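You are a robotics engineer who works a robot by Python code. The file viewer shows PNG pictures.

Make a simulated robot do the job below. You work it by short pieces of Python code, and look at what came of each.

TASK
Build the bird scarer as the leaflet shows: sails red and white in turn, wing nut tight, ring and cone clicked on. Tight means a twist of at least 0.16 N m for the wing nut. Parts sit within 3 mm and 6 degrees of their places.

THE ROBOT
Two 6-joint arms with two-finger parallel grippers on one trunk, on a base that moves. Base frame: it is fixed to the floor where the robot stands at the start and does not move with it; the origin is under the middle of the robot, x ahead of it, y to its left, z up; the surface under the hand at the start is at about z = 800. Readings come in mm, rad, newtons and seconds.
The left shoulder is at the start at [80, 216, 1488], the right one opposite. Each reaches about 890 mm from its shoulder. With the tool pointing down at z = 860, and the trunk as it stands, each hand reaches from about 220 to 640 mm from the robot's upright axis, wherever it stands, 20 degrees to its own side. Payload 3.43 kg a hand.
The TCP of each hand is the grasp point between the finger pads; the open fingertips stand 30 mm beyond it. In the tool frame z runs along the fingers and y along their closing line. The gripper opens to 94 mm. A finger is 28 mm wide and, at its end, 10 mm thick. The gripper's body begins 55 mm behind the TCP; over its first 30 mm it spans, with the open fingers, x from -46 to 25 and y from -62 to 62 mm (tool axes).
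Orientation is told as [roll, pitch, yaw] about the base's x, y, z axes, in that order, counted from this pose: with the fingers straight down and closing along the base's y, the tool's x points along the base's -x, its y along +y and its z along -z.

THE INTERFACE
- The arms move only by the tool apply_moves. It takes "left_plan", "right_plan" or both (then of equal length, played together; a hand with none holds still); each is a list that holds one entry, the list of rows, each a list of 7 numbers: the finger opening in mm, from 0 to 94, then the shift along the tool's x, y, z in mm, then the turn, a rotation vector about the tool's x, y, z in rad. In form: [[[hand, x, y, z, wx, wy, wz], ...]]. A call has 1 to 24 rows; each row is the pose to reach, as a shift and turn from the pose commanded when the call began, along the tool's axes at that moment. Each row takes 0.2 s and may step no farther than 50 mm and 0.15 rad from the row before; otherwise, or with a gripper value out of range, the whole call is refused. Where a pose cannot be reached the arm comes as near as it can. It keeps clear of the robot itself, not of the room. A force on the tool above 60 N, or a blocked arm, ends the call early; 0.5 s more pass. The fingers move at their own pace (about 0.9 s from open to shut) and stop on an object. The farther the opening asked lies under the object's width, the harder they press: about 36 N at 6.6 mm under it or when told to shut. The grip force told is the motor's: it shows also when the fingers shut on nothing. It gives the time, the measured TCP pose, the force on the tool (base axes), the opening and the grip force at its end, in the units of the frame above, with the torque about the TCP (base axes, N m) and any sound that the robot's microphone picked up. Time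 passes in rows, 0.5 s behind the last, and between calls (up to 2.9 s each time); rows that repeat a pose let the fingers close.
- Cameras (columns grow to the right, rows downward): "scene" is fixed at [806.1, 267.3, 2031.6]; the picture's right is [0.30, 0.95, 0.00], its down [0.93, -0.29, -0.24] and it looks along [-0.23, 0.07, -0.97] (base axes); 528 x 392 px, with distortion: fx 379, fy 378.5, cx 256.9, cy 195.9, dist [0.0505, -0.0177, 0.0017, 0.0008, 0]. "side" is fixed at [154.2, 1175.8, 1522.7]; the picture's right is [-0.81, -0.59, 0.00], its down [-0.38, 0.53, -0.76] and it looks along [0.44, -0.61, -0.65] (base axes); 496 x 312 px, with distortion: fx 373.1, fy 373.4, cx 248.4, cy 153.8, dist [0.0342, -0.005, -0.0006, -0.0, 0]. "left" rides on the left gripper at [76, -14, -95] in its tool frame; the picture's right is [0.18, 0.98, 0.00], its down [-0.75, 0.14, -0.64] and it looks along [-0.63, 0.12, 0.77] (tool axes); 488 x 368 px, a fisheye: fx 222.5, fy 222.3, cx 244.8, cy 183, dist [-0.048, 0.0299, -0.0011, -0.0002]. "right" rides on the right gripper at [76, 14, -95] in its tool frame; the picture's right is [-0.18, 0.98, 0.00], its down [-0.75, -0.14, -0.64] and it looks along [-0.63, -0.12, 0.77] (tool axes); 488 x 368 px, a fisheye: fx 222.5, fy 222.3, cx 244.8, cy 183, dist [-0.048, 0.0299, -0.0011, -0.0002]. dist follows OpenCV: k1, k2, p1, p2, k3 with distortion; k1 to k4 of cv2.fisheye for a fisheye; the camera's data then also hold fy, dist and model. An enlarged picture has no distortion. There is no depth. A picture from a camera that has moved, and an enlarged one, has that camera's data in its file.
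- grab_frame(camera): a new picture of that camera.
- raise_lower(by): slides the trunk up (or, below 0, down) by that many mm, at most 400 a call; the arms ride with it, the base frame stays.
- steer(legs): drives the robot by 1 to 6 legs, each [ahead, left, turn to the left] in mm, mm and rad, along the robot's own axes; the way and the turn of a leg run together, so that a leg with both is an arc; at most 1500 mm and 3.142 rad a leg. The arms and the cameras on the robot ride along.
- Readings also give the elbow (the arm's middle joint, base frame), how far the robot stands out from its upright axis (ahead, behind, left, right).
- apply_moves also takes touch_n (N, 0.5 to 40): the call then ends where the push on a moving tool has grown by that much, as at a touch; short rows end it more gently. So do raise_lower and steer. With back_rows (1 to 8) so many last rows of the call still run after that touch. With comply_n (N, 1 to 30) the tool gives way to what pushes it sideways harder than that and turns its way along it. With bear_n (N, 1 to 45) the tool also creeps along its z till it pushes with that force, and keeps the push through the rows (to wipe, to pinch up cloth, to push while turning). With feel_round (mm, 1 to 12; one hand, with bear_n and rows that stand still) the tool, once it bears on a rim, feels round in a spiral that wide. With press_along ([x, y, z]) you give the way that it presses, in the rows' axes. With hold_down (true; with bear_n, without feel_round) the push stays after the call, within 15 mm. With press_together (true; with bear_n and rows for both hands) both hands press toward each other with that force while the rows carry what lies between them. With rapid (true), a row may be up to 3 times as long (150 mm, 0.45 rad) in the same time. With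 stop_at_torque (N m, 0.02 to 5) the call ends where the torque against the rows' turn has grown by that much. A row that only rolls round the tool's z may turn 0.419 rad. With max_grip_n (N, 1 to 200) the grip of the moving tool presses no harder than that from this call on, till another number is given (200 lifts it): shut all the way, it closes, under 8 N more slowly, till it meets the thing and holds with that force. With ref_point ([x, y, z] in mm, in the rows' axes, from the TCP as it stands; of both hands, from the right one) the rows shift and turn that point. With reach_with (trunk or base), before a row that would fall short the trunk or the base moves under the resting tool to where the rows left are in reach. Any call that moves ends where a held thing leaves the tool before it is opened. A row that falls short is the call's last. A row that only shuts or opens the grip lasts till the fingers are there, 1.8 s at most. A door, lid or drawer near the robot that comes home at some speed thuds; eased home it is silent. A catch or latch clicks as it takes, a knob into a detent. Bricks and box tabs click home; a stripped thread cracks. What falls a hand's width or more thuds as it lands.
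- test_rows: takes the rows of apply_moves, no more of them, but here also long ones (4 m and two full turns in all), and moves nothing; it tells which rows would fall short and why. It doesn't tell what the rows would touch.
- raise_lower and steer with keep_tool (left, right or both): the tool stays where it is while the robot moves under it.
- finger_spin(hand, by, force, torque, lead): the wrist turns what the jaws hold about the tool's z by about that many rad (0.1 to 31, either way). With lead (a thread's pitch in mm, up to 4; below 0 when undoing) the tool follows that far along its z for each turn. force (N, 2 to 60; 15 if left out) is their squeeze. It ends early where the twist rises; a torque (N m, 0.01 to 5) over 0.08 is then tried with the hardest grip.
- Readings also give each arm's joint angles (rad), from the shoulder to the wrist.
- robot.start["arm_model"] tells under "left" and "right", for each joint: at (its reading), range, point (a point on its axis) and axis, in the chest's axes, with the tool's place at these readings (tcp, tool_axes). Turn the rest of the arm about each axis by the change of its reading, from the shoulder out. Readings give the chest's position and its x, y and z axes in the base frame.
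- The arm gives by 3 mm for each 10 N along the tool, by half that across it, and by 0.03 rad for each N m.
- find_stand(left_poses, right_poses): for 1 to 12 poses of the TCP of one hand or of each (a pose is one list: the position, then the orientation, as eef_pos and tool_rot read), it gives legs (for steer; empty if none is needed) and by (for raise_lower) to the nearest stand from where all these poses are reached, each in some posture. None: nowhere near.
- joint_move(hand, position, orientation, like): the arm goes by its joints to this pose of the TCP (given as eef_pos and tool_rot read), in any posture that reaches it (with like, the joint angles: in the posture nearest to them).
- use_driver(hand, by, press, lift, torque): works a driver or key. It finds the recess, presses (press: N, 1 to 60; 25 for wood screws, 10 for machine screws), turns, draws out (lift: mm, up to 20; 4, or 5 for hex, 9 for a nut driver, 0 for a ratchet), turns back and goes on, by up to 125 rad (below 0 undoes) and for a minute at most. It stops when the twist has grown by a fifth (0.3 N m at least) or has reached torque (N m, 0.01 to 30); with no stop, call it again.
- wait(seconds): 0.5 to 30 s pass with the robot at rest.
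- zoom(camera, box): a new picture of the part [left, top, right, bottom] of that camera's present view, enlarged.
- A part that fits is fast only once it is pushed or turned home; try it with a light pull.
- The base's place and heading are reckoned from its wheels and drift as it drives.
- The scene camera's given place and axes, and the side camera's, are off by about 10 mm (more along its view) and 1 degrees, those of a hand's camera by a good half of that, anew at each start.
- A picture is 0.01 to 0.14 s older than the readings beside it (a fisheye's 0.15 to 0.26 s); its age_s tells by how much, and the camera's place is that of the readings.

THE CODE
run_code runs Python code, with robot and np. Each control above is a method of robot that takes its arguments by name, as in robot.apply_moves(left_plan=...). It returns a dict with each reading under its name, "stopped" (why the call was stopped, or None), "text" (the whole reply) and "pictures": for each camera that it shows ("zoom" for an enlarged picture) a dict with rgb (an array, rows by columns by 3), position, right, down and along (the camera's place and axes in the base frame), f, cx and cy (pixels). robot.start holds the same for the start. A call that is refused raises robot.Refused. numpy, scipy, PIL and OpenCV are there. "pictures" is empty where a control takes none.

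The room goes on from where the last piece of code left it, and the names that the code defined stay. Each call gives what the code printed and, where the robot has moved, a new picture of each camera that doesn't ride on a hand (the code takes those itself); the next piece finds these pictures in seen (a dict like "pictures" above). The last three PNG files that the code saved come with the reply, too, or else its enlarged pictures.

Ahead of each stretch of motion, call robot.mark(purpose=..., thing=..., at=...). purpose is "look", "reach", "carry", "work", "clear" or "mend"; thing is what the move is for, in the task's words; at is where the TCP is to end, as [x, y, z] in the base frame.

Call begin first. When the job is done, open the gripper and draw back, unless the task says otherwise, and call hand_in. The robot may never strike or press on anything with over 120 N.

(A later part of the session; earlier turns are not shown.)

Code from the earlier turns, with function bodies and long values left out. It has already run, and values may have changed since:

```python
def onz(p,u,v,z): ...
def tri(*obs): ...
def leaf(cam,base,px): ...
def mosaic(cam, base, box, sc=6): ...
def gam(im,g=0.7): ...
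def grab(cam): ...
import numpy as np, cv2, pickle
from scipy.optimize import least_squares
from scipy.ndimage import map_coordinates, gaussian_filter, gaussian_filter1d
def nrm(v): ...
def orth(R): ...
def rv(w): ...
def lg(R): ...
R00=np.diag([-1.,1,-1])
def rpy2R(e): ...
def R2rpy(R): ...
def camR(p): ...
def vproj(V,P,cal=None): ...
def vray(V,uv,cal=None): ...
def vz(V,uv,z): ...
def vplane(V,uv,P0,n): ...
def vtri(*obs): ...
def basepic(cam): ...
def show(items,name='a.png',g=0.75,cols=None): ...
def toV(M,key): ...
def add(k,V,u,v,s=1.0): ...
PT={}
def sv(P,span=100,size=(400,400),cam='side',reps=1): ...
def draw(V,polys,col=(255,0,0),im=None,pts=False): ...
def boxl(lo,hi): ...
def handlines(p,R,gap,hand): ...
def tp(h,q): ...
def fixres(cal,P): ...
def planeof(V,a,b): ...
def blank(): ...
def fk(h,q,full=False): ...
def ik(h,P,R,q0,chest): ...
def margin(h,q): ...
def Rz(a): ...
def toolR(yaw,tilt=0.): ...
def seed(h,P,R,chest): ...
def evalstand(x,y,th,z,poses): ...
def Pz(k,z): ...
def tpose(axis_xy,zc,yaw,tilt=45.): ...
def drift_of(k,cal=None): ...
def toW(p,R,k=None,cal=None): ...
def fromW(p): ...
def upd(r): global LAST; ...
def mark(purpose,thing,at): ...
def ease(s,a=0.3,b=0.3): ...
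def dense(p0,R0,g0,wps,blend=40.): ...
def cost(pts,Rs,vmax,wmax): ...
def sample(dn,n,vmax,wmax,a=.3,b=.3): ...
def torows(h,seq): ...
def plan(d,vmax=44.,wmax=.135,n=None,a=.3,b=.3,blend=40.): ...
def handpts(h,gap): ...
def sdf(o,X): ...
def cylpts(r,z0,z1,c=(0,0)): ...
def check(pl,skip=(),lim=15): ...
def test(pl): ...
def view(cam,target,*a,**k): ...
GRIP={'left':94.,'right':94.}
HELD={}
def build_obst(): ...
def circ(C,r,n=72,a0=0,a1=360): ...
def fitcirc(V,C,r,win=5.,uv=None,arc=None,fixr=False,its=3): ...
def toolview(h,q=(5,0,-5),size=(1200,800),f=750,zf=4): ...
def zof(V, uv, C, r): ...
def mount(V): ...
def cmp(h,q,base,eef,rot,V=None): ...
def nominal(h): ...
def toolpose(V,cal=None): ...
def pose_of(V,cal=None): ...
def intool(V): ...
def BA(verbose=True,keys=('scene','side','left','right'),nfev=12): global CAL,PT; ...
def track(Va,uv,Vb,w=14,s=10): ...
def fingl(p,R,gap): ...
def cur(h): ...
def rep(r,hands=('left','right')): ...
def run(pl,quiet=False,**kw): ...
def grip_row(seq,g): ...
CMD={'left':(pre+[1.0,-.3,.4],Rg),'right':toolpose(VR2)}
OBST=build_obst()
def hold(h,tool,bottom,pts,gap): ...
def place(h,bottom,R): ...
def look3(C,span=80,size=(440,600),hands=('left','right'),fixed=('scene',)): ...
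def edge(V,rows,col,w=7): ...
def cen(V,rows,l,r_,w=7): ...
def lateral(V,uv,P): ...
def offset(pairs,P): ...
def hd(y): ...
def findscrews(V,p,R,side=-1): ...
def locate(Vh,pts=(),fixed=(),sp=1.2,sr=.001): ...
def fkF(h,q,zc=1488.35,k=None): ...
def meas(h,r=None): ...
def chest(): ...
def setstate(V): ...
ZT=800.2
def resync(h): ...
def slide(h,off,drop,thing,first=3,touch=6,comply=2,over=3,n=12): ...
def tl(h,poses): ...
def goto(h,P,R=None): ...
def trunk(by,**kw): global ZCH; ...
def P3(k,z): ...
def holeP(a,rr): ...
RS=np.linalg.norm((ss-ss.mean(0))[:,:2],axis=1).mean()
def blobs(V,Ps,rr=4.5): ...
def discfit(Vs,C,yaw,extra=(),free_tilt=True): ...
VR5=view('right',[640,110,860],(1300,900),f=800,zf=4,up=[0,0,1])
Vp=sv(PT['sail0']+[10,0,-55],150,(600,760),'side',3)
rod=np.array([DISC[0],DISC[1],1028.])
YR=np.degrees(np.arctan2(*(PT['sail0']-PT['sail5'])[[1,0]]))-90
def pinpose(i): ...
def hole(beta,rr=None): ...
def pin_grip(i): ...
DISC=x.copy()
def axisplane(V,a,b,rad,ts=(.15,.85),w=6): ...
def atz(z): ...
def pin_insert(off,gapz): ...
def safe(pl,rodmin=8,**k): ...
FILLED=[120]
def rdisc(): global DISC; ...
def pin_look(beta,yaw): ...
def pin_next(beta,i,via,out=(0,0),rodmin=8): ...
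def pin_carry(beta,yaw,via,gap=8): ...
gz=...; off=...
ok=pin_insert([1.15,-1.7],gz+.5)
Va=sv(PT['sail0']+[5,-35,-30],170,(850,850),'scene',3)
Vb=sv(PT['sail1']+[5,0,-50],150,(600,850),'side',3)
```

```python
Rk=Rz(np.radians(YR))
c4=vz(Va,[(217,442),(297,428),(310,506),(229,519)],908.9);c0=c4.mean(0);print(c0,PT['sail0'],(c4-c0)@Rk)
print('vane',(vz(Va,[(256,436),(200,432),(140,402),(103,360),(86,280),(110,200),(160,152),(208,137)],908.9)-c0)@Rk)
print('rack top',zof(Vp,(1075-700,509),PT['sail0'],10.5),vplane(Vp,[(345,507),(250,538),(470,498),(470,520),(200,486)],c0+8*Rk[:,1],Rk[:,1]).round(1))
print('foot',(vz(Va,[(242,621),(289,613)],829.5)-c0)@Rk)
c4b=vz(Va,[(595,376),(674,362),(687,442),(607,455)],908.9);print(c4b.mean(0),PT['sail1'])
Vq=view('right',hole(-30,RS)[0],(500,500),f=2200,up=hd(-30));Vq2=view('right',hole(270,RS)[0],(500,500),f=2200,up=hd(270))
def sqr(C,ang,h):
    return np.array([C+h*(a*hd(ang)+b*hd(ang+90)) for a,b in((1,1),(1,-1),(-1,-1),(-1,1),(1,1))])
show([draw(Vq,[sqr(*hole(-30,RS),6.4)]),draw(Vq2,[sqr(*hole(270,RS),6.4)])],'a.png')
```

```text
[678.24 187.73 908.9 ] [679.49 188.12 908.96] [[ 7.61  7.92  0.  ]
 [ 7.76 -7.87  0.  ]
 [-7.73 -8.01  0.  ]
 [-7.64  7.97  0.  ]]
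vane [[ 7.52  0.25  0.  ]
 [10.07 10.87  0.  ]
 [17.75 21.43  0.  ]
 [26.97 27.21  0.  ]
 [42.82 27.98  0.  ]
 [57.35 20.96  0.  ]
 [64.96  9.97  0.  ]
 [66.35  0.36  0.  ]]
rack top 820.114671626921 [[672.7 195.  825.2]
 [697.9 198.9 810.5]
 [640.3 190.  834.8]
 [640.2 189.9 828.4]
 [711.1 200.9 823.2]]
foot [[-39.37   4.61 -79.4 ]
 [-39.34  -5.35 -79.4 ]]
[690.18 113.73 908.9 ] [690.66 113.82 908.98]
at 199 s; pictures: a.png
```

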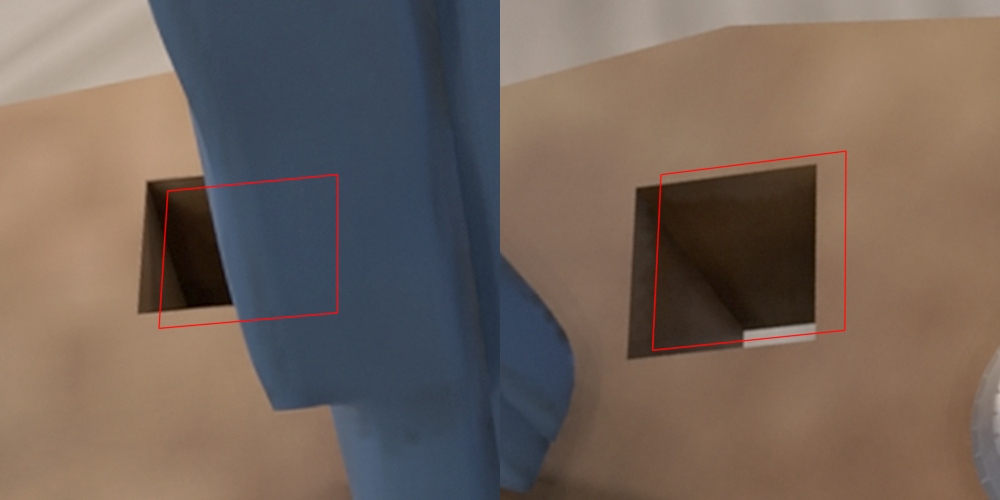

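```python
fs=r'''
def prep(V):
    if '_im' not in V: V['_im']=np.stack([gaussian_filter(V['rgb'][...,c].astype(float)**.6,0.9) for c in range(3)],-1)
    return V['_im']
def fitsegs(model,x0,sig,wins=(7,4,2.5,2),step=5.,verbose=True):
    """model(x) -> list of (V,[a,b]) 3D segments; x fitted to image edges"""
    x=np.array(x0,float);x0=x.copy();sig=np.array(sig,float)
    for win in wins:
        E=[]
        for k,(V,sg) in enumerate(model(x)):
            qa,qb=vproj(V,sg);L=np.linalg.norm(qb-qa)
            if L<6: E.append(None);continue
            t=(qb-qa)/L;n=np.array([t[1],-t[0]]);m=int(np.clip(L/step,3,14));T=np.linspace(.12,.88,m);q=qa+T[:,None]*(qb-qa)
            h,w=V['rgb'].shape[:2];ok=(q[:,0]>win+2)&(q[:,1]>win+2)&(q[:,0]<w-win-3)&(q[:,1]<h-win-3)
            if ok.sum()<2: E.append(None);continue
            q=q[ok];s=np.arange(-win-1,win+1.01,.25);im=prep(V)
            pr=np.mean([np.stack([map_coordinates(im[...,c],[(q[:,1]+k_*t[1])[:,None]+n[1]*s,(q[:,0]+k_*t[0])[:,None]+n[0]*s],order=1) for c in range(3)],-1) for k_ in(-2,0,2)],0)
            g=np.linalg.norm(gaussian_filter1d(pr,2,axis=1,order=1),axis=2);g[:,:4]=0;g[:,-4:]=0
            j=(g*np.exp(-(s/win)**2/2)).argmax(1);wv=g[np.arange(len(q)),j]
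            E.append((q+n*s[j][:,None],np.clip(wv/.12,0,1)**.5))
        def res(x):
            r=[(x-x0)/sig]
            for e,(V,sg) in zip(E,model(x)):
                if e is None: continue
                qa,qb=vproj(V,sg);t=nrm(qb-qa);r.append(e[1]*((e[0]-qa)@[t[1],-t[0]]))
            return np.concatenate(r)
        so=least_squares(res,x,loss='soft_l1',f_scale=.7);x=so.x
    f=so.fun[len(x):]
    if verbose: print('  fit',x.round(2),'n',len(f),'inl %.2f'%(np.abs(f)<1).mean())
    return x
def boxsegs(V,lo,hi,T,skip=()):
    """visible edges of a box (local coords; T=(origin,R))"""
    o,R=T;cam=R.T@(pose_of(V)[1]-o);lo=np.array(lo,float);hi=np.array(hi,float);B=[lo,hi];out=[]
    vis=lambda ax,s:(cam[ax]>hi[ax]) if s else (cam[ax]<lo[ax])
    for ax in range(3):
        a1,a2=[i for i in range(3) if i!=ax]
        for s1 in(0,1):
            for s2 in(0,1):
                if (vis(a1,s1) or vis(a2,s2)) and (a1,s1) not in skip and (a2,s2) not in skip:
                    p=np.zeros((2,3));p[:,a1]=B[s1][a1];p[:,a2]=B[s2][a2];p[0,ax]=lo[ax];p[1,ax]=hi[ax];out.append((V,p@R.T+o))
    return out
def dsegs(V,segs,im=None,col=(255,0,0)): return draw(V,[s for W_,s in segs if W_ is V],col,im)
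'''
open('fs.py','w').write(fs);exec(fs)
SP=dict(h=7.85,H=84.,fl=36.,fw=5.,ft=6.)
def sailsegs(V,top,yaw,sp,Rt=None,post=True):
    R=Rz(np.radians(yaw)) if Rt is None else Rt;T=(np.array(top),R)
    return (boxsegs(V,[-sp['h'],-sp['h'],-sp['H']],[sp['h'],sp['h'],0],T) if post else [])+boxsegs(V,[-sp['fl'],-sp['fw'],-sp['H']],[-sp['h'],sp['fw'],-sp['H']+sp['ft']],T,skip=[(0,1)])
def m0(x):
    sp=dict(zip(['h','H','fl','fw','ft'],x[:5]));o=[]
    for i,Vs in((0,(Va,Vp,VR5)),(1,(Va,Vp,VR5)),(2,(VR5,))):
        for V in Vs: o+=sailsegs(V,PT['sail%d'%i]+x[5:8],YR,sp)
    return o
x=fitsegs(m0,[7.85,84,38,5,6,-.7,-.2,0],[.3,2,3,.5,1,1,1,1],wins=(9,6,4,2.5,2));sg=m0(x)
show([dsegs(Va,sg)[300:700,150:750],dsegs(Vp,sg)[150:550,250:600],dsegs(VR5,sg)[180:580,460:1010]],'a.png')
```

```text
fit [ 7.78 83.77 38.79  4.95  5.68 -1.27 -0.33  0.47] n 1027 inl 0.70
at 199 s; pictures: a.png
```

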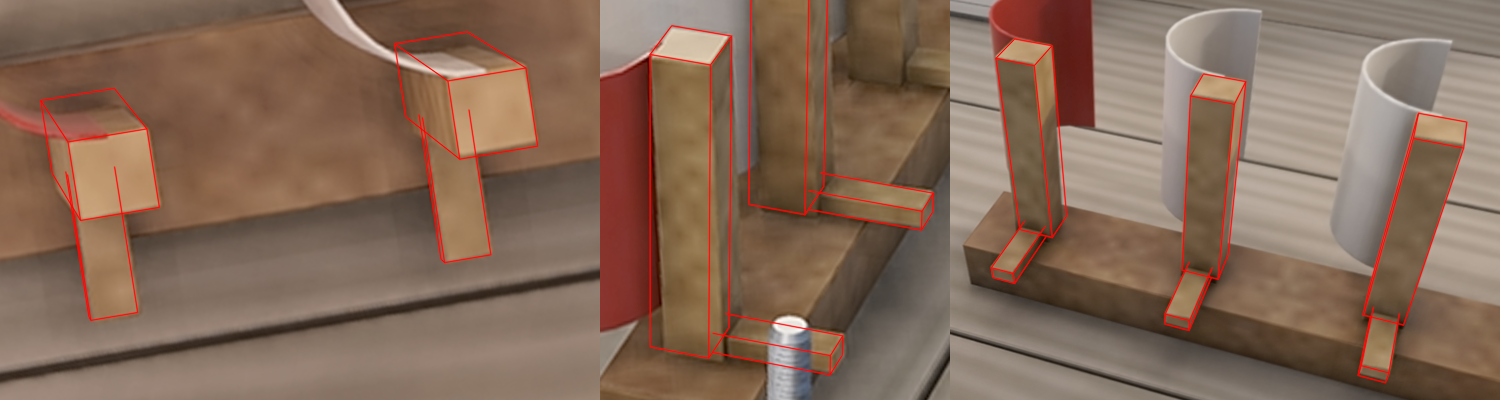

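```python
from scipy.spatial import cKDTree
SP=dict(h=7.85,H=84.,fl=38.8,fw=5.,ft=5.7);SAIL={i:np.array([*(PT['sail%d'%i][:2]+[-1.1,-.3]),909.3]) for i in range(6)}
_sdf=sdf
def sdf(o,X):
    if o[0]=='pts':
        if np.hypot(X[:,0]-o[2][0],X[:,1]-o[2][1]).min()>120: return np.array([99.])
        return np.minimum(o[1].query(X,distance_upper_bound=60)[0],99)-.5
    return _sdf(o,X)
def sailpts(peg=24.,st=3.):
    def bx(lo,hi):
        g=[np.linspace(l,u,max(2,int(np.ceil((u-l)/st))+1)) for l,u in zip(lo,hi)];X=np.stack(np.meshgrid(*g),-1).reshape(-1,3);return X[((X==np.array(lo))|(X==np.array(hi))).any(1)]
    a=np.linspace(0,np.pi,32);v=np.array([[37-29.5*np.cos(t),29.5*np.sin(t),z] for t in a for z in np.linspace(-66,0,int(66/st)+1)])
    return np.vstack([bx([-7.85,-7.85,-84],[7.85,7.85,0]),bx([-38.8,-5,-84],[-8,5,-78]),v]+([bx([-6,-6,-84-peg],[6,6,-84])] if peg else []))
def sailobst(top,yaw): return ('pts',cKDTree(sailpts(0)@Rz(np.radians(yaw)).T+top),top)
OBST.pop('sails');OBST['srack']=('box',(SAIL[0]+SAIL[5])/2,np.radians(YR),np.array([20,208]),ZT,825.3)
for i in range(6): OBST['sail%d'%i]=sailobst(SAIL[i],YR)
for k in('base','sp1','belltop','blue','washer','spA','nut','ring','flange'): OBST['_'+k]=OBST.pop(k)
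FAR={k:OBST.pop(k) for k in list(OBST) if k[0]=='_'}
pl_,Rl_=meas('left');f_,b_=handpts('left',64);OBST['lefthand']=('pts',cKDTree(np.vstack([f_,b_])@Rl_.T+pl_),pl_)
def sailpose(i): return SAIL[i]-8.7*hd(YR)+[0,0,10],toolR(YR)
H,_=hole(300);HELD['right']=None;OBST['p@300']=('cyl',H,8,924,941);FILLED.append(300)
p,R=CMD['right'];GRIP['right']=30;pg,Rg=sailpose(0)
pl=plan({'right':[(p+[0,0,50],R,None,32),(pg+[-4,8,75],Rg,None,42),(pg,Rg,34)]},b=.5);safe(pl,lim=12)
mark('clear','pin',p+[0,0,50]);run({'right':[(p,R,30)]},quiet=True)
mark('reach','red sail',pg);r=run(pl)
def sail_see(i):
    V=view('right',SAIL[i]+[0,0,-35]-12*hd(YR),(460,640),f=1200,up=hd(YR))
    def m(x): return sailsegs(V,SAIL[i]+x[:3],YR+x[3],SP)
    x=fitsegs(m,[0,0,0,0],[1.5,1.5,.8,1.5],wins=(12,8,5,3,2));return V,x,m(x)
V,x,sg=sail_see(0)
def sqsegs(V,C,ang,h=6.25):
    q=sqr(C,ang,h);return [(V,q[k:k+2]) for k in range(4)]
def rdisc(free=(30,90,150,210,270,330)):
    Vs=sv(rod+[0,0,-100],180,(720,720),'scene',2);Vd=sv(rod+[0,0,-103],180,(720,500),'side',2);C=DISC.copy()
    def m(x):
        o=[];Rt=rv(np.radians([x[4],x[5],0]))
        for V in(Vs,Vd):
            for a in free:
                ang=x[2]+a-30;c=np.array([x[0],x[1],x[3]]);q=sqr(RS*hd(ang),ang,6.25)@Rt.T+c;o+=[(V,q[k:k+2]) for k in range(4)]
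        return o
    x=fitsegs(m,[C[0],C[1],np.degrees(C[5]),C[2],*np.degrees(C[3:5])],[1,1,5,.4,.4,.4],wins=(12,8,5,3,2),step=8)
    DISC[:]=[x[0],x[1],x[3],*np.radians([x[4],x[5],x[2]])];sg=m(x);return [dsegs(Vs,sg),dsegs(Vd,sg)]
ims=rdisc()
show([dsegs(V,sg)]+ims,'a.png')
```

```text
right rows 14 ik err 0.0 margin 0.22 maxdq 0.17 q [-0.09  0.35  1.17 -0.   -1.51  0.2 ] | near: fing-disc 6.9@0, fing-p@300 6.2@0, body-rod 10.0@0, fing-sail0 6.0@13
right miss [-0.6 -1.6  1. ] rot [-0.12 -0.48  0.15]
right [669.1 184.9 920.3] rpy [-0.2  -0.45  8.96] gap 33.7 grip 0.0 F [0.9, 0.1, 0.0] T [-0.02, 0.02, -0.01]
t 203.2 stopped None chest z 1507.4 
  fit [-0.7   0.05  1.23  0.27] n 192 inl 0.79
  fit [509.83 461.52  28.8  924.5   -0.08   0.01] n 250 inl 1.00
at 203 s; pictures: scene, side, a.png
```

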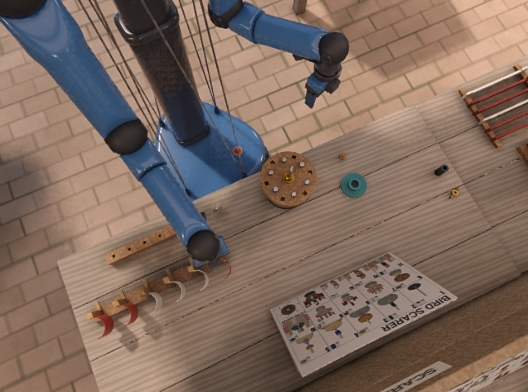

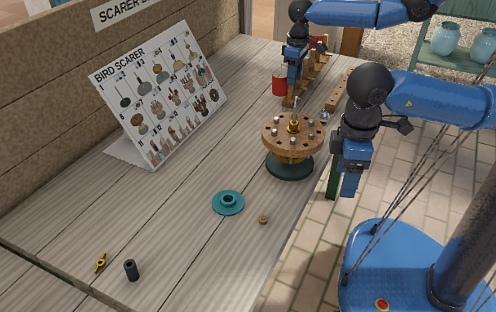

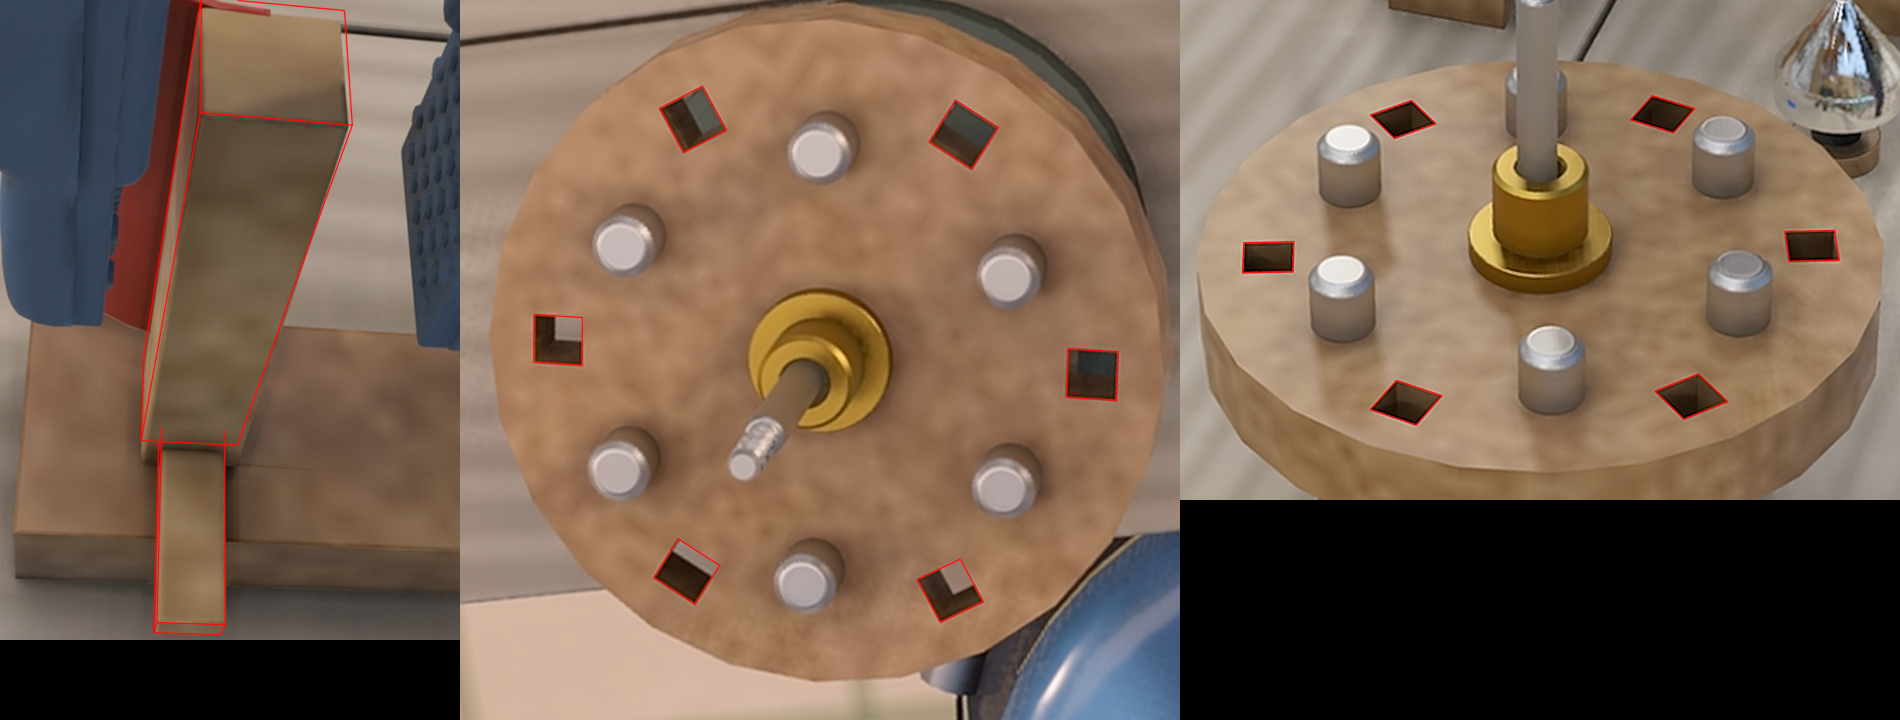

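```python
def sailR(yaw,a,b): return Rz(np.radians(yaw))@rv(np.radians([a,b,0]))
def m0(x):
    sp=dict(zip(['h','H','fl','fw','ft'],x[:5]));o=[]
    for i,Vs in((0,(Va,Vp,VR5,V)),(1,(Va,Vp,VR5)),(2,(VR5,))):
        for W_ in Vs: o+=sailsegs(W_,SAIL[i]+x[5:8],YR,sp,sailR(YR+x[10],x[8],x[9]))
    return o
x=fitsegs(m0,[7.85,84,36,5,5.7,0,0,0,0,1.8,0],[.3,2,3,.5,1,1,1,1,1,1,1],wins=(9,6,4,2.5,2));sg=m0(x)
show([dsegs(Va,sg)[300:700,150:750],dsegs(Vp,sg)[150:550,250:600],dsegs(VR5,sg)[180:580,460:1010],dsegs(V,sg)],'a.png')
```

```text
fit [ 7.77 84.29 36.03  5.03  5.1   0.14  0.18 -0.   -0.12  2.46  0.31] n 1197 inl 0.81
at 203 s; pictures: a.png
```

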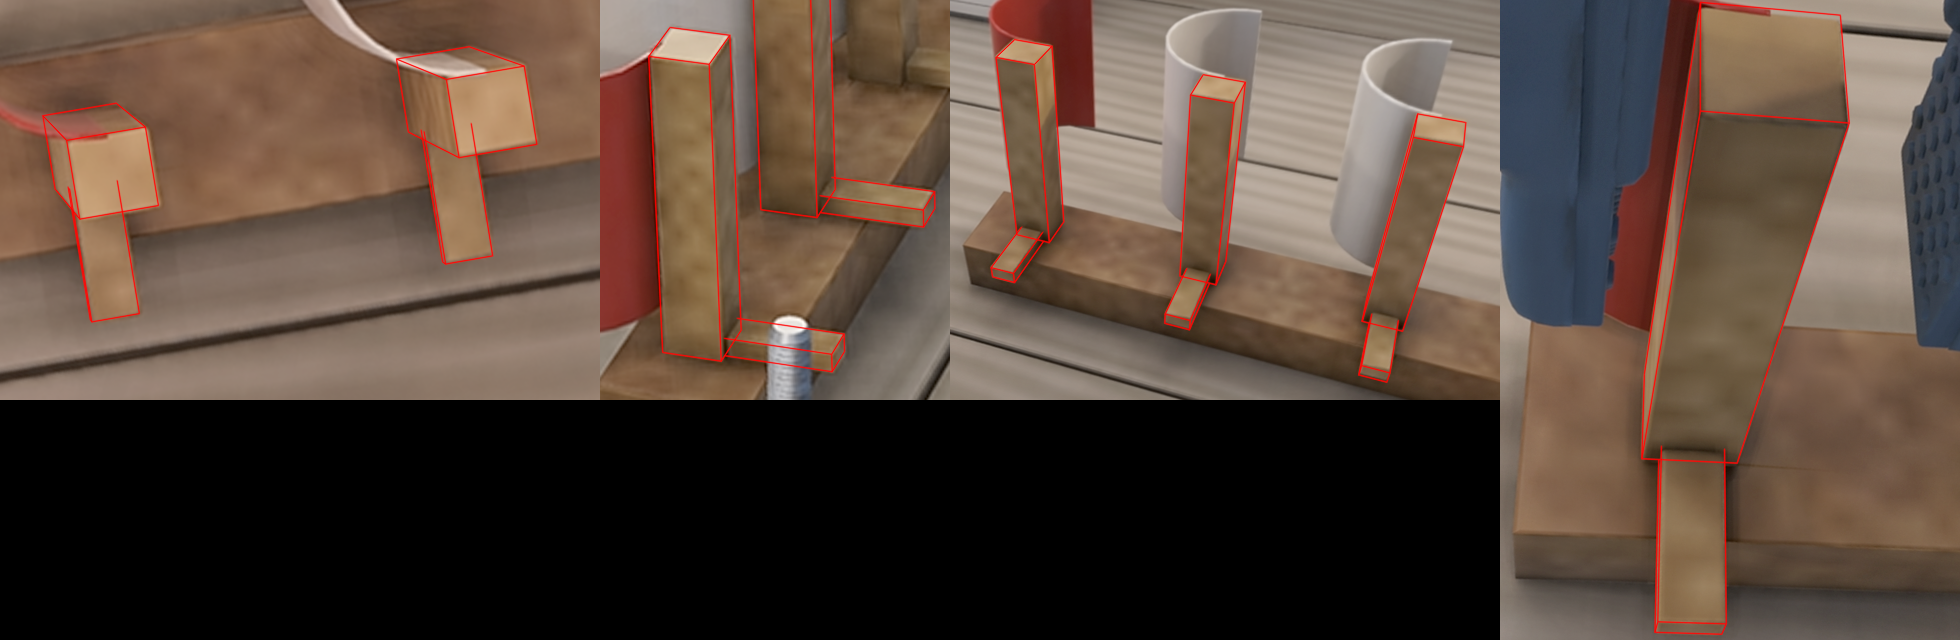

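```python
SP=dict(h=7.8,H=84.3,fl=36.,fw=5.,ft=5.1);LEAN=2.46
for i in range(6): OBST['sail%d'%i]=('pts',cKDTree(sailpts(0)@sailR(YR,0,LEAN).T+SAIL[i]),SAIL[i])
def sail_see(i):
    V=view('right',SAIL[i]+[0,0,-33]-12*hd(YR),(440,700),f=1200,up=hd(YR))
    def m(x): return sailsegs(V,SAIL[i]+x[:3],0,SP,sailR(YR+x[3],x[4],LEAN+x[5]))
    x=fitsegs(m,np.zeros(6),[1.5,1.5,.6,1.5,1,.5],wins=(12,8,5,3,2));return V,x,m(x)
def inhand(show_=False):
    """pose of the held sail in the tool frame, from the hand camera"""
    Hh=HELD['right'];p,R=meas('right')
    V=view('right',p+R@(Hh['top']+Hh['R']@[-12,0,-50]),(440,640),f=1300,up=-R[:,0]);Vt=intool(V)
    def pose(x): return Hh['top']+Hh['R']@x[:3],Hh['R']@rv(np.radians(x[3:6]))
    def m(x):
        t,Rs=pose(x);T=(t,Rs);h=SP['h']
        return sailsegs(Vt,t,0,SP,Rs,post=False)+[(Vt,np.array(s)@Rs.T+t) for s in([[-h,-h,-30],[-h,-h,-84.3]],[[-h,h,-30],[-h,h,-84.3]],[[-h,-h,0],[-h,3,0]],[[h,-h,0],[h,0,0]])]
    x=fitsegs(m,np.zeros(6),[1,1,.3,1.2,1.,1.5],wins=(10,6,4,2.5,2));im=dsegs(Vt,m(x));Hh['top'],Hh['R']=pose(x)
    Hh['pts']=sailpts(PEG,4)@Hh['R'].T+Hh['top'];return im
PEG=24.
def sail_grip(i,colour):
    V,x,sg=sail_see(i);top=SAIL[i]+x[:3];Rs=sailR(YR+x[3],x[4],LEAN+x[5])
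    p,R=toolpose(V);d=R.T@(top-p);e=R@[d[0]+8.7,d[1],0];print('post from hand',d.round(2))
    pc,Rc=CMD['right'];mark('reach',colour+' sail',p+e)
    r=run({'right':[(pc+e,Rc,26),(pc+e,Rc,0)]},quiet=True,max_grip_n=30);rep(r,['right']);assert 13<r['right_finger_gap']<17
    p,R=meas('right');t=R.T@(top-p);t[1]=0;Rt=R.T@Rs;w=lg(R00@Rt);
    HELD['right']={'top':t,'R':R00@rv([0,w[1],0]),'gap':15.5};OBST.pop('sail%d'%i);return inhand()
def sail_tool(top,yaw):
    Hh=HELD['right'];R=Rz(np.radians(yaw))@Hh['R'].T;return np.array(top)-R@Hh['top'],R
def sail_plan(a,via,gap=7,lift=120):
    H,ang=hole(a,RS);ph,Rh=sail_tool(H+[0,0,84.3+PEG+gap],ang);pc,Rc=CMD['right']
    w=[(pc+[0,0,lift],Rc,None,70)]
    for v in via:
        P_,R_=sail_tool([v[0],v[1],H[2]+84.3+PEG+v[3]],v[2]);w.append((P_,R_,None,v[4] if len(v)>4 else 60))
    w+=[(ph+[0,0,18],Rh,None,13),(ph,Rh,None)]
    pl=plan({'right':w},a=.25,b=.35);rapid=False
    if len(pl['right'])>24: pl=plan({'right':w},n=24,vmax=60,wmax=.25,a=.2,b=.3);rapid=True
    return pl,rapid,ph
im=sail_grip(0,'red');print(HELD['right']['top'],np.degrees(lg(R00@HELD['right']['R'])))
pl,rapid,ph=sail_plan(90,[(625,420,40,30),(575,535,75,28)]);print(rapid);safe(pl)
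show([im],'a.png')
```

```text
fit [-0.13  0.3   0.21  0.23 -0.16 -0.06] n 200 inl 0.86
post from hand [-9.42  1.84 10.84]
right [669.9 187.2 919.2] rpy [-0.33 -0.36  8.85] gap 15.0 grip 23.8 F [-1.2, -0.9, 1.2] T [-0.07, -0.01, -0.02]
t 204.5 stopped None chest z 1507.4 
  fit [ 0.44  0.51  0.01 -0.7   0.13 -0.36] n 118 inl 0.86
[-8.77  0.51  9.73] [-0.7   2.89 -0.34]
False
right rows 21 ik err 0.0 margin 0.12 maxdq 0.10 q [-0.78  0.64  1.1   0.04 -1.7  -0.52] | near: held-table 2.4@0, held-srack -12.5@0, held-p@60 11.9@17, held-disc 6.7@20
at 205 s; pictures: scene, side, a.png
```

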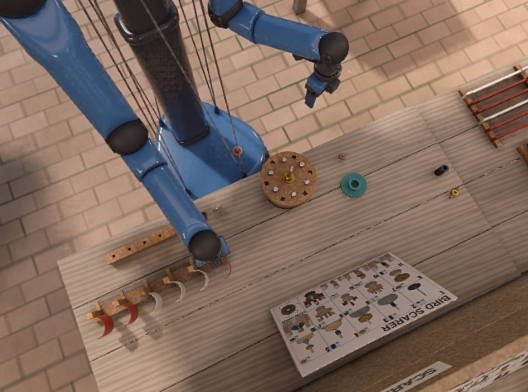

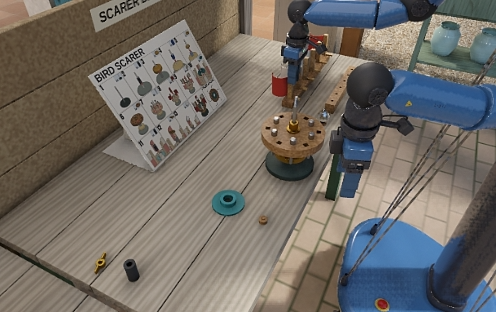

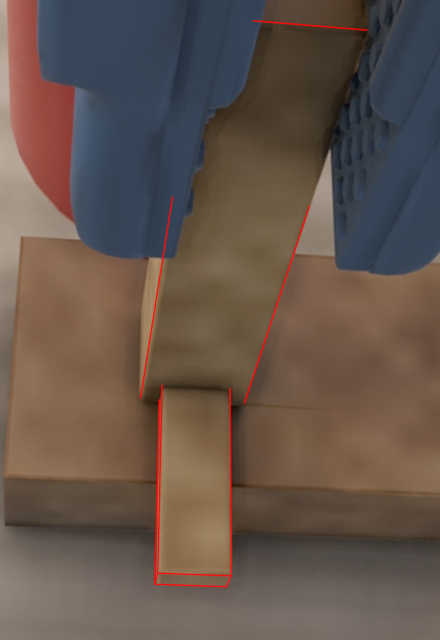

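```python
mark('carry','red sail',ph);r=run(pl)
im=inhand();Hh=HELD['right'];print(Hh['top'],np.degrees(lg(R00@Hh['R'])))
H,ang=hole(90,RS)
V=view('right',H+[0,0,15]-15*hd(ang),(800,640),f=1400,up=hd(ang),reps=2);Vb=sv(H+[0,0,25],90,(540,640),'side',3)
p,R=toolpose(V);top=p+R@Hh['top'];Rs=R@Hh['R'];print('tilt',np.degrees(lg(Rz(np.radians(ang)).T@Rs)))
def pegsegs(V,top,Rs,L=None,h=5.8): return boxsegs(V,[-h,-h,-84.3-(L or PEG)],[h,h,-84.3],(top,Rs),skip=[(2,1)])
ims=[dsegs(W_,sailsegs(W_,top,0,SP,Rs)+pegsegs(W_,top,Rs)+sqsegs(W_,H,ang)) for W_ in(V,Vb)]
show(ims+[Vb],'a.png')
```

```text
right miss [-1.1 -0.8 -1.3] rot [ 0.17 -0.3   0.05]
right [ 510.6  519.4 1047.7] rpy [ 0.4  -3.07 89.19] gap 15.0 grip 23.4 F [0.2, -0.1, -0.1] T [-0.02, 0.03, 0.03]
t 209.2 stopped None chest z 1507.4 
  fit [-0.13 -0.25  0.19  0.65 -0.24  0.46] n 118 inl 0.86
[-8.65  0.26  9.54] [-0.05  2.65  0.11]
tilt [ 0.35 -0.42  0.51]
at 209 s; pictures: scene, side, a.png
```

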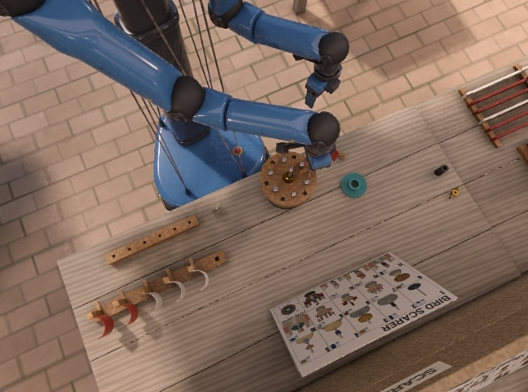

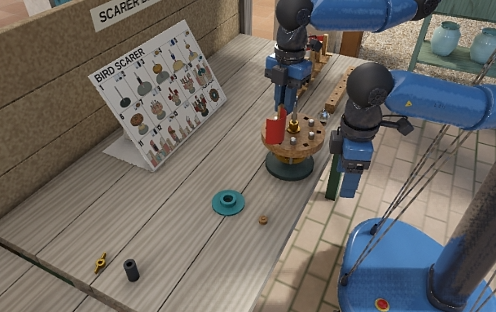

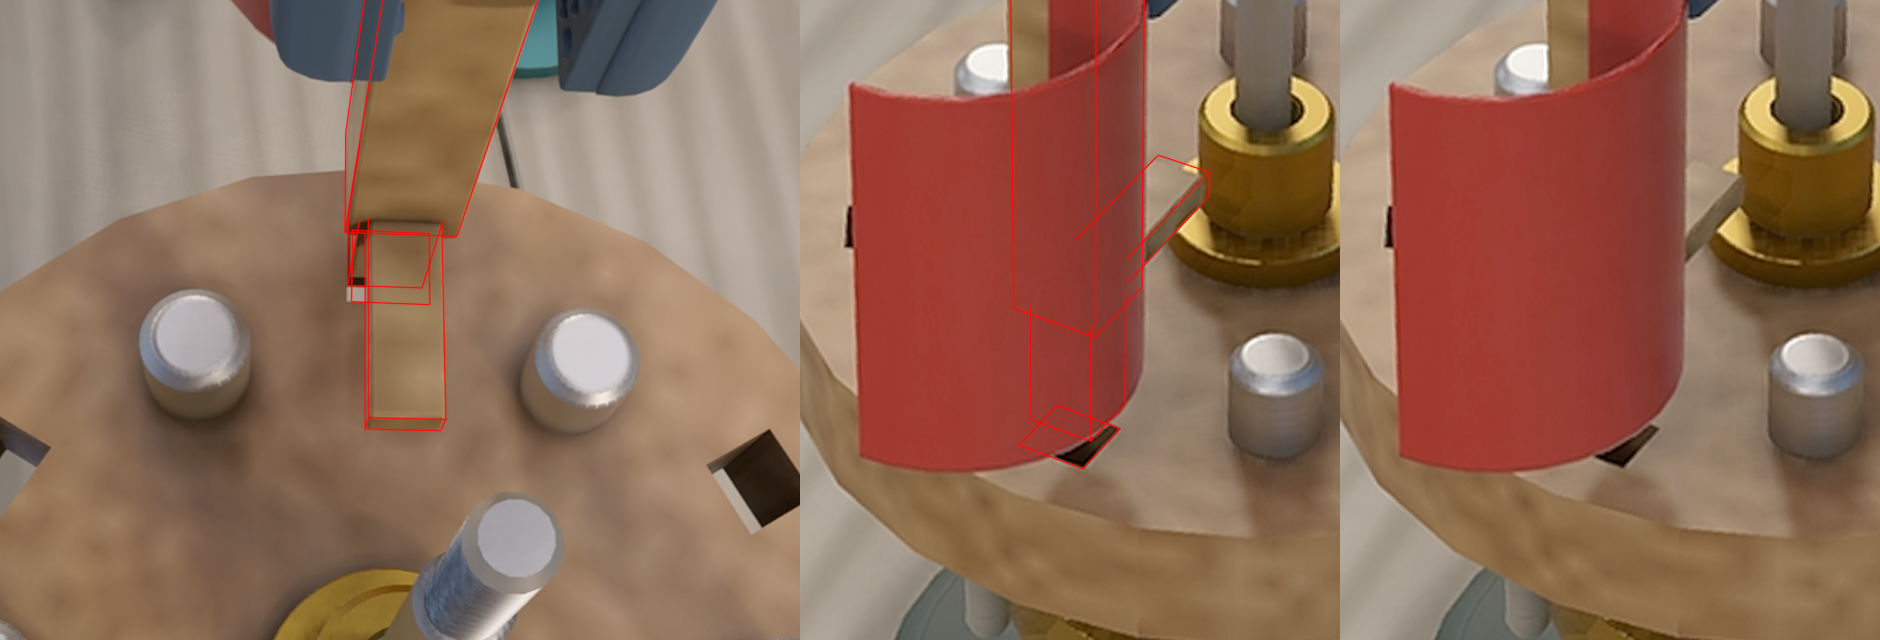

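```python
PEG=20.
def sail_look(a,others):
    Hh=HELD['right'];H,ang=hole(a,RS)
    V=view('right',H+[0,0,8]-22*hd(ang),(1000,560),f=1300,up=hd(ang),reps=1);p,R=toolpose(V);top=p+R@Hh['top'];Rs=R@Hh['R']
    def m(x):
        dv=np.array([x[0],x[1],x[2]]);o=[];Z=Rz(np.radians(x[3]))
        for b in others:
            o+=[(V,(s-H)@Z.T+H+dv) for _,s in sqsegs(V,*hole(b,RS))]
        c=H+dv;e1,e2=hd(ang),hd(ang+90)
        o+=[(V,np.array([c+6.25*e2-6.25*e1,c+6.25*e2-1*e1])),(V,np.array([c+6.25*e2-6.25*e1,c+3.8*e2-6.25*e1]))]
        for b in(a-30,a+30):
            pass
        return o
    x=fitsegs(m,np.zeros(4),[1.5,1.5,.4,.25],wins=(12,8,5,3,2),step=3)
    pb=top+Rs@[0,0,-84.3-PEG];off=pb-(H+x[:3]);tilt=lg(Rz(np.radians(ang+x[3])).T@Rs)
    print('peg-hole',off.round(2),'radial %.2f tang %.2f'%(off@hd(ang),off@hd(ang+90)),'tilt',np.degrees(tilt).round(2))
    im=dsegs(V,m(x)+sailsegs(V,top,0,SP,Rs,post=False));Vz_=view('right',H+[0,0,8]+4*hd(ang+90),(400,560),f=5000,up=hd(ang),reps=2)
    show([im,dsegs(Vz_,sqsegs(Vz_,H+x[:3],ang)+pegsegs(Vz_,top,Rs)),Vz_],'a.png');return off,Rz(np.radians(ang+x[3]))@Rs.T,pb
off,dR,pb=sail_look(90,(30,150))
```

```text
fit [-0.65  0.49 -1.09  0.02] n 125 inl 1.00
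peg-hole [-0.83 -0.63 11.03] radial -0.64 tang 0.82 tilt [ 0.35 -0.42  0.5 ]
at 209 s; pictures: a.png
```

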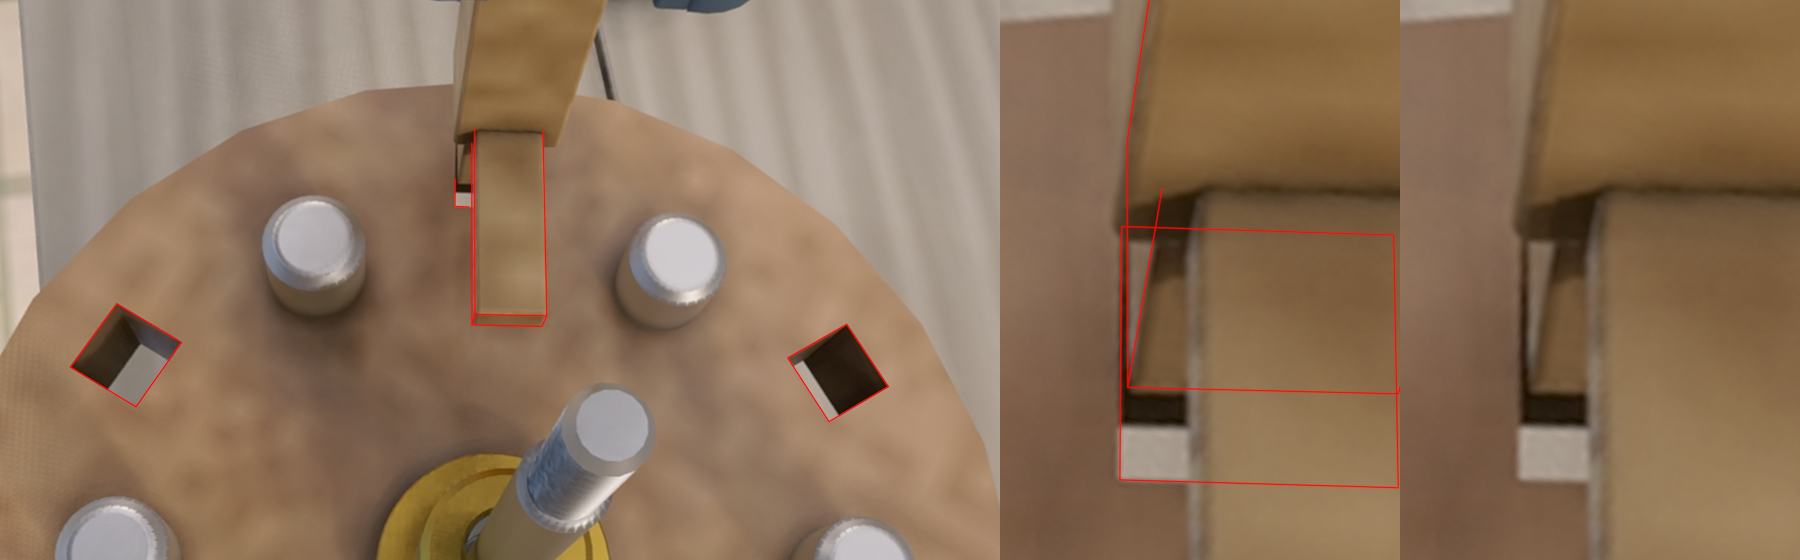

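```python
def sail_near(off,dR,pb,colour,gap=3.):
    pc,Rc=CMD['right'];p1=pb+dR@(pc-pb)-[off[0],off[1],0];R1=dR@Rc;dz=off[2]-gap
    mark('carry',colour+' sail',p1-[0,0,off[2]+PEG])
    return run({'right':[(p1-[0,0,dz*.35],R1,0),(p1-[0,0,dz*.8],R1,0),(p1-[0,0,dz],R1,0)]})
sail_near(off+[0.15,-.15,0],dR,pb,'red');off,dR,pb=sail_look(90,(30,150))
```

```text
right miss [-2.  -0.1 -1.1] rot [ 0.02 -0.23  0.02]
right [ 509.6  521.8 1039.9] rpy [ 0.12 -2.49 88.68] gap 15.0 grip 23.7 F [0.5, 0.0, -1.1] T [0.01, 0.02, -0.04]
t 209.9 stopped None chest z 1507.4 
  fit [-1.12  0.5  -1.55  0.04] n 125 inl 1.00
peg-hole [-0.69  0.53  3.58] radial 0.52 tang 0.70 tilt [ 0.07  0.16 -0.05]
at 210 s; pictures: scene, side, a.png
```

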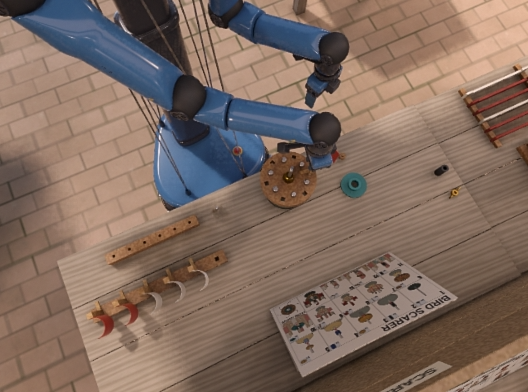

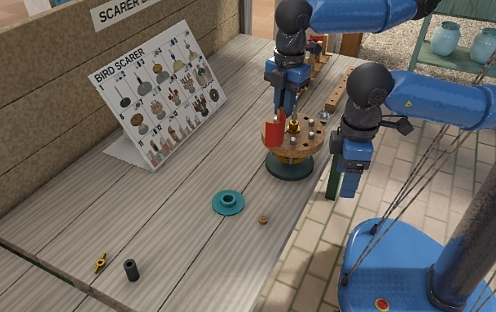

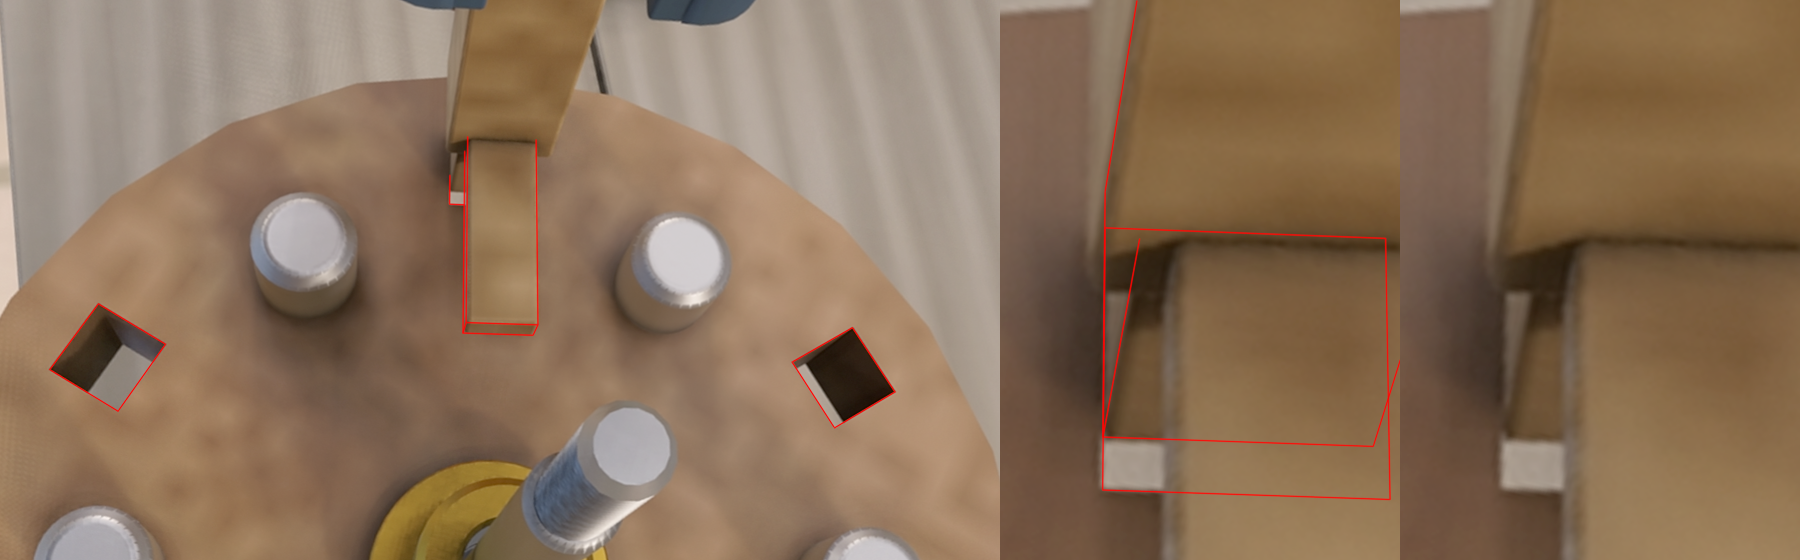

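```python
def sail_insert(off,colour):
    p,R=CMD['right'];p1=p-[off[0],off[1],0];z0=meas('right')[0][2];drop=off[2]+PEG
    seq=[(p1-[0,0,z],R,0) for z in(.6,1.5,off[2]+2,off[2]+10,drop+2.5)]
    mark('carry',colour+' sail',p1-[0,0,drop]);r=run({'right':seq},touch_n=4);d=z0-meas('right')[0][2];print('down %.1f of %.1f'%(d,drop));return d>drop-2
ok=sail_insert([-.5,.35,3.6],'red')
H,ang=hole(90,RS)
V=view('right',H+[0,0,8]-12*hd(ang),(600,500),f=1300,up=hd(ang));Vb=sv(H+[0,0,25],130,(540,500),'side',2)
show([V,Vb],'a.png')
```

```text
right miss [-0.9  0.1  4.4] rot [ 0.15 -0.24  0.05]
right [ 511.3  521.6 1019.3] rpy [ 0.11 -2.62 88.71] gap 15.0 grip 24.0 F [0.4, -0.1, 1.2] T [0.08, 0.0, 0.0]
t 212.0 stopped stopped in row 5 (right hand): the force on the tool changed by as much as was asked; the commanded pose now lies on the row's line, as far along as the tool got chest z 1507.4 
down 20.6 of 23.6
at 212 s; pictures: scene, side, a.png
```

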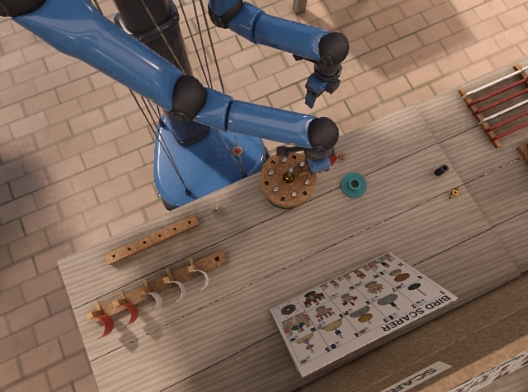

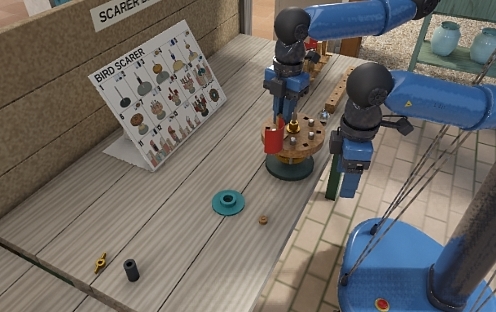

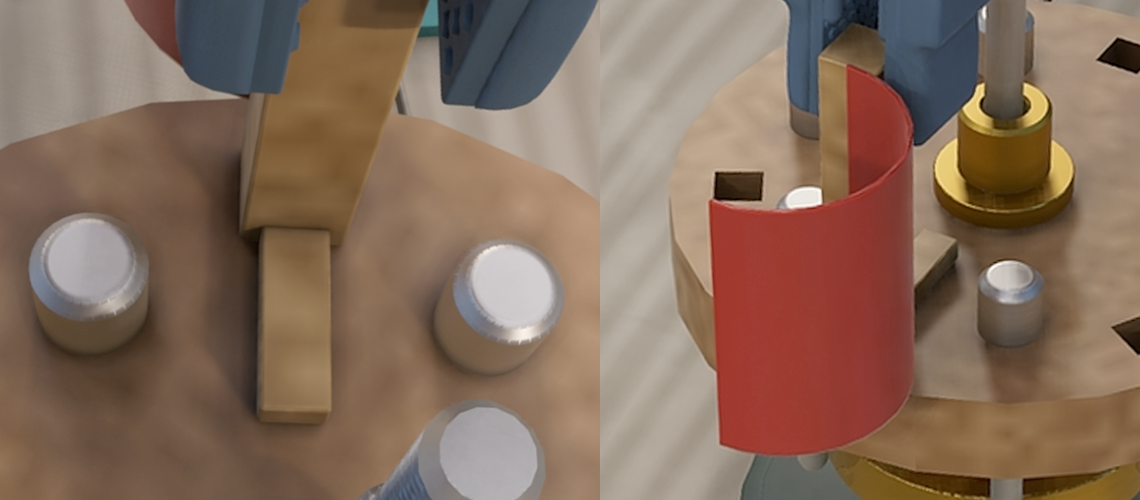

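```python
def sailpose(i):
    R=sailR(YR,0,LEAN+.3)@R00;return SAIL[i]-R@[-8.7,0,10.2],R
PLACED={}
def sail_next(a,colour,i,colour2,via,up=52):
    H,ang=hole(a,RS);HELD['right']=None;OBST['s@%d'%a]=sailobst(H+[0,0,84.3],ang);PLACED[a]=colour
    p,R=CMD['right'];GRIP['right']=30;pg,Rg=sailpose(i)
    w=[(p+[0,0,up],R,None,28)]+[(np.array([v[0],v[1],v[3] if len(v)>3 else p[2]+up]),None if len(v)<3 or v[2] is None else toolR(v[2]),None,60) for v in via]+[(pg+[-3,10,75],Rg,None,42),(pg,Rg,34)]
    pl=plan({'right':w},a=.25,b=.35);kw={}
    if len(pl['right'])>24: pl=plan({'right':w},n=24,vmax=60,wmax=.25,a=.2,b=.3);kw={'rapid':True}
    safe(pl,lim=12)
    mark('clear',colour+' sail',p+[0,0,50]);run({'right':[(p,R,30)]},quiet=True)
    mark('reach',colour2+' sail',pg);return run(pl,**kw)
def sail_check(a,Vs):
    H,ang=hole(a,RS);T=H+[0,0,84.3]
    def m(x):
        Rs=sailR(ang+x[3],x[4],x[5]);top=H+x[:3]+Rs@[0,0,84.3];h=7.8;o=[]
        for V in Vs: o+=[(V,np.array([c1,c2])@Rs.T+top) for c1,c2 in(([-h,-h,0],[-h,h,0]),([-h,-h,0],[h,-h,0]),([-h,h,0],[h,h,0]))]+sailsegs(V,top,0,SP,Rs,post=False)
        return o
    x=fitsegs(m,[0,0,.4,0,0,2.],[.5,.5,2,2,1.5,2],wins=(10,7,4,2.5,2));return m(x)
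def overview(a):
    Vs=sv(rod+[0,0,-70],290,(760,760),'scene',2);Vd=sv(rod+[0,0,-80],290,(900,760),'side',2);sg=sail_check(a,(Vs,Vd));return [dsegs(Vs,sg),dsegs(Vd,sg)]
sail_next(90,'red',4,'red',[(590,480,60)])
rdisc((30,150,210,270,330));show(overview(90),'a.png')
```

```text
right rows 24 ik err 0.0 margin 0.10 maxdq 0.14 q [ 0.51  0.51  0.9  -0.02 -1.46 -0.41] | near: fing-s@90 3.0@1, fing-sail4 5.9@22
right miss [-1.1  0.1 -1.9] rot [ 0.25 -0.31 -0.1 ]
right [ 715.  -109.8  918. ] rpy [0.2  2.41 8.71] gap 33.2 grip 0.1 F [0.3, -1.2, 0.3] T [-0.03, -0.01, -0.02]
t 218.1 stopped None chest z 1507.4 
  fit [509.81 461.66  28.51 924.53  -0.19  -0.01] n 208 inl 0.98
  fit [-0.38  0.1   0.62  0.83  0.34  0.93] n 142 inl 0.85
at 218 s; pictures: scene, side, a.png
```

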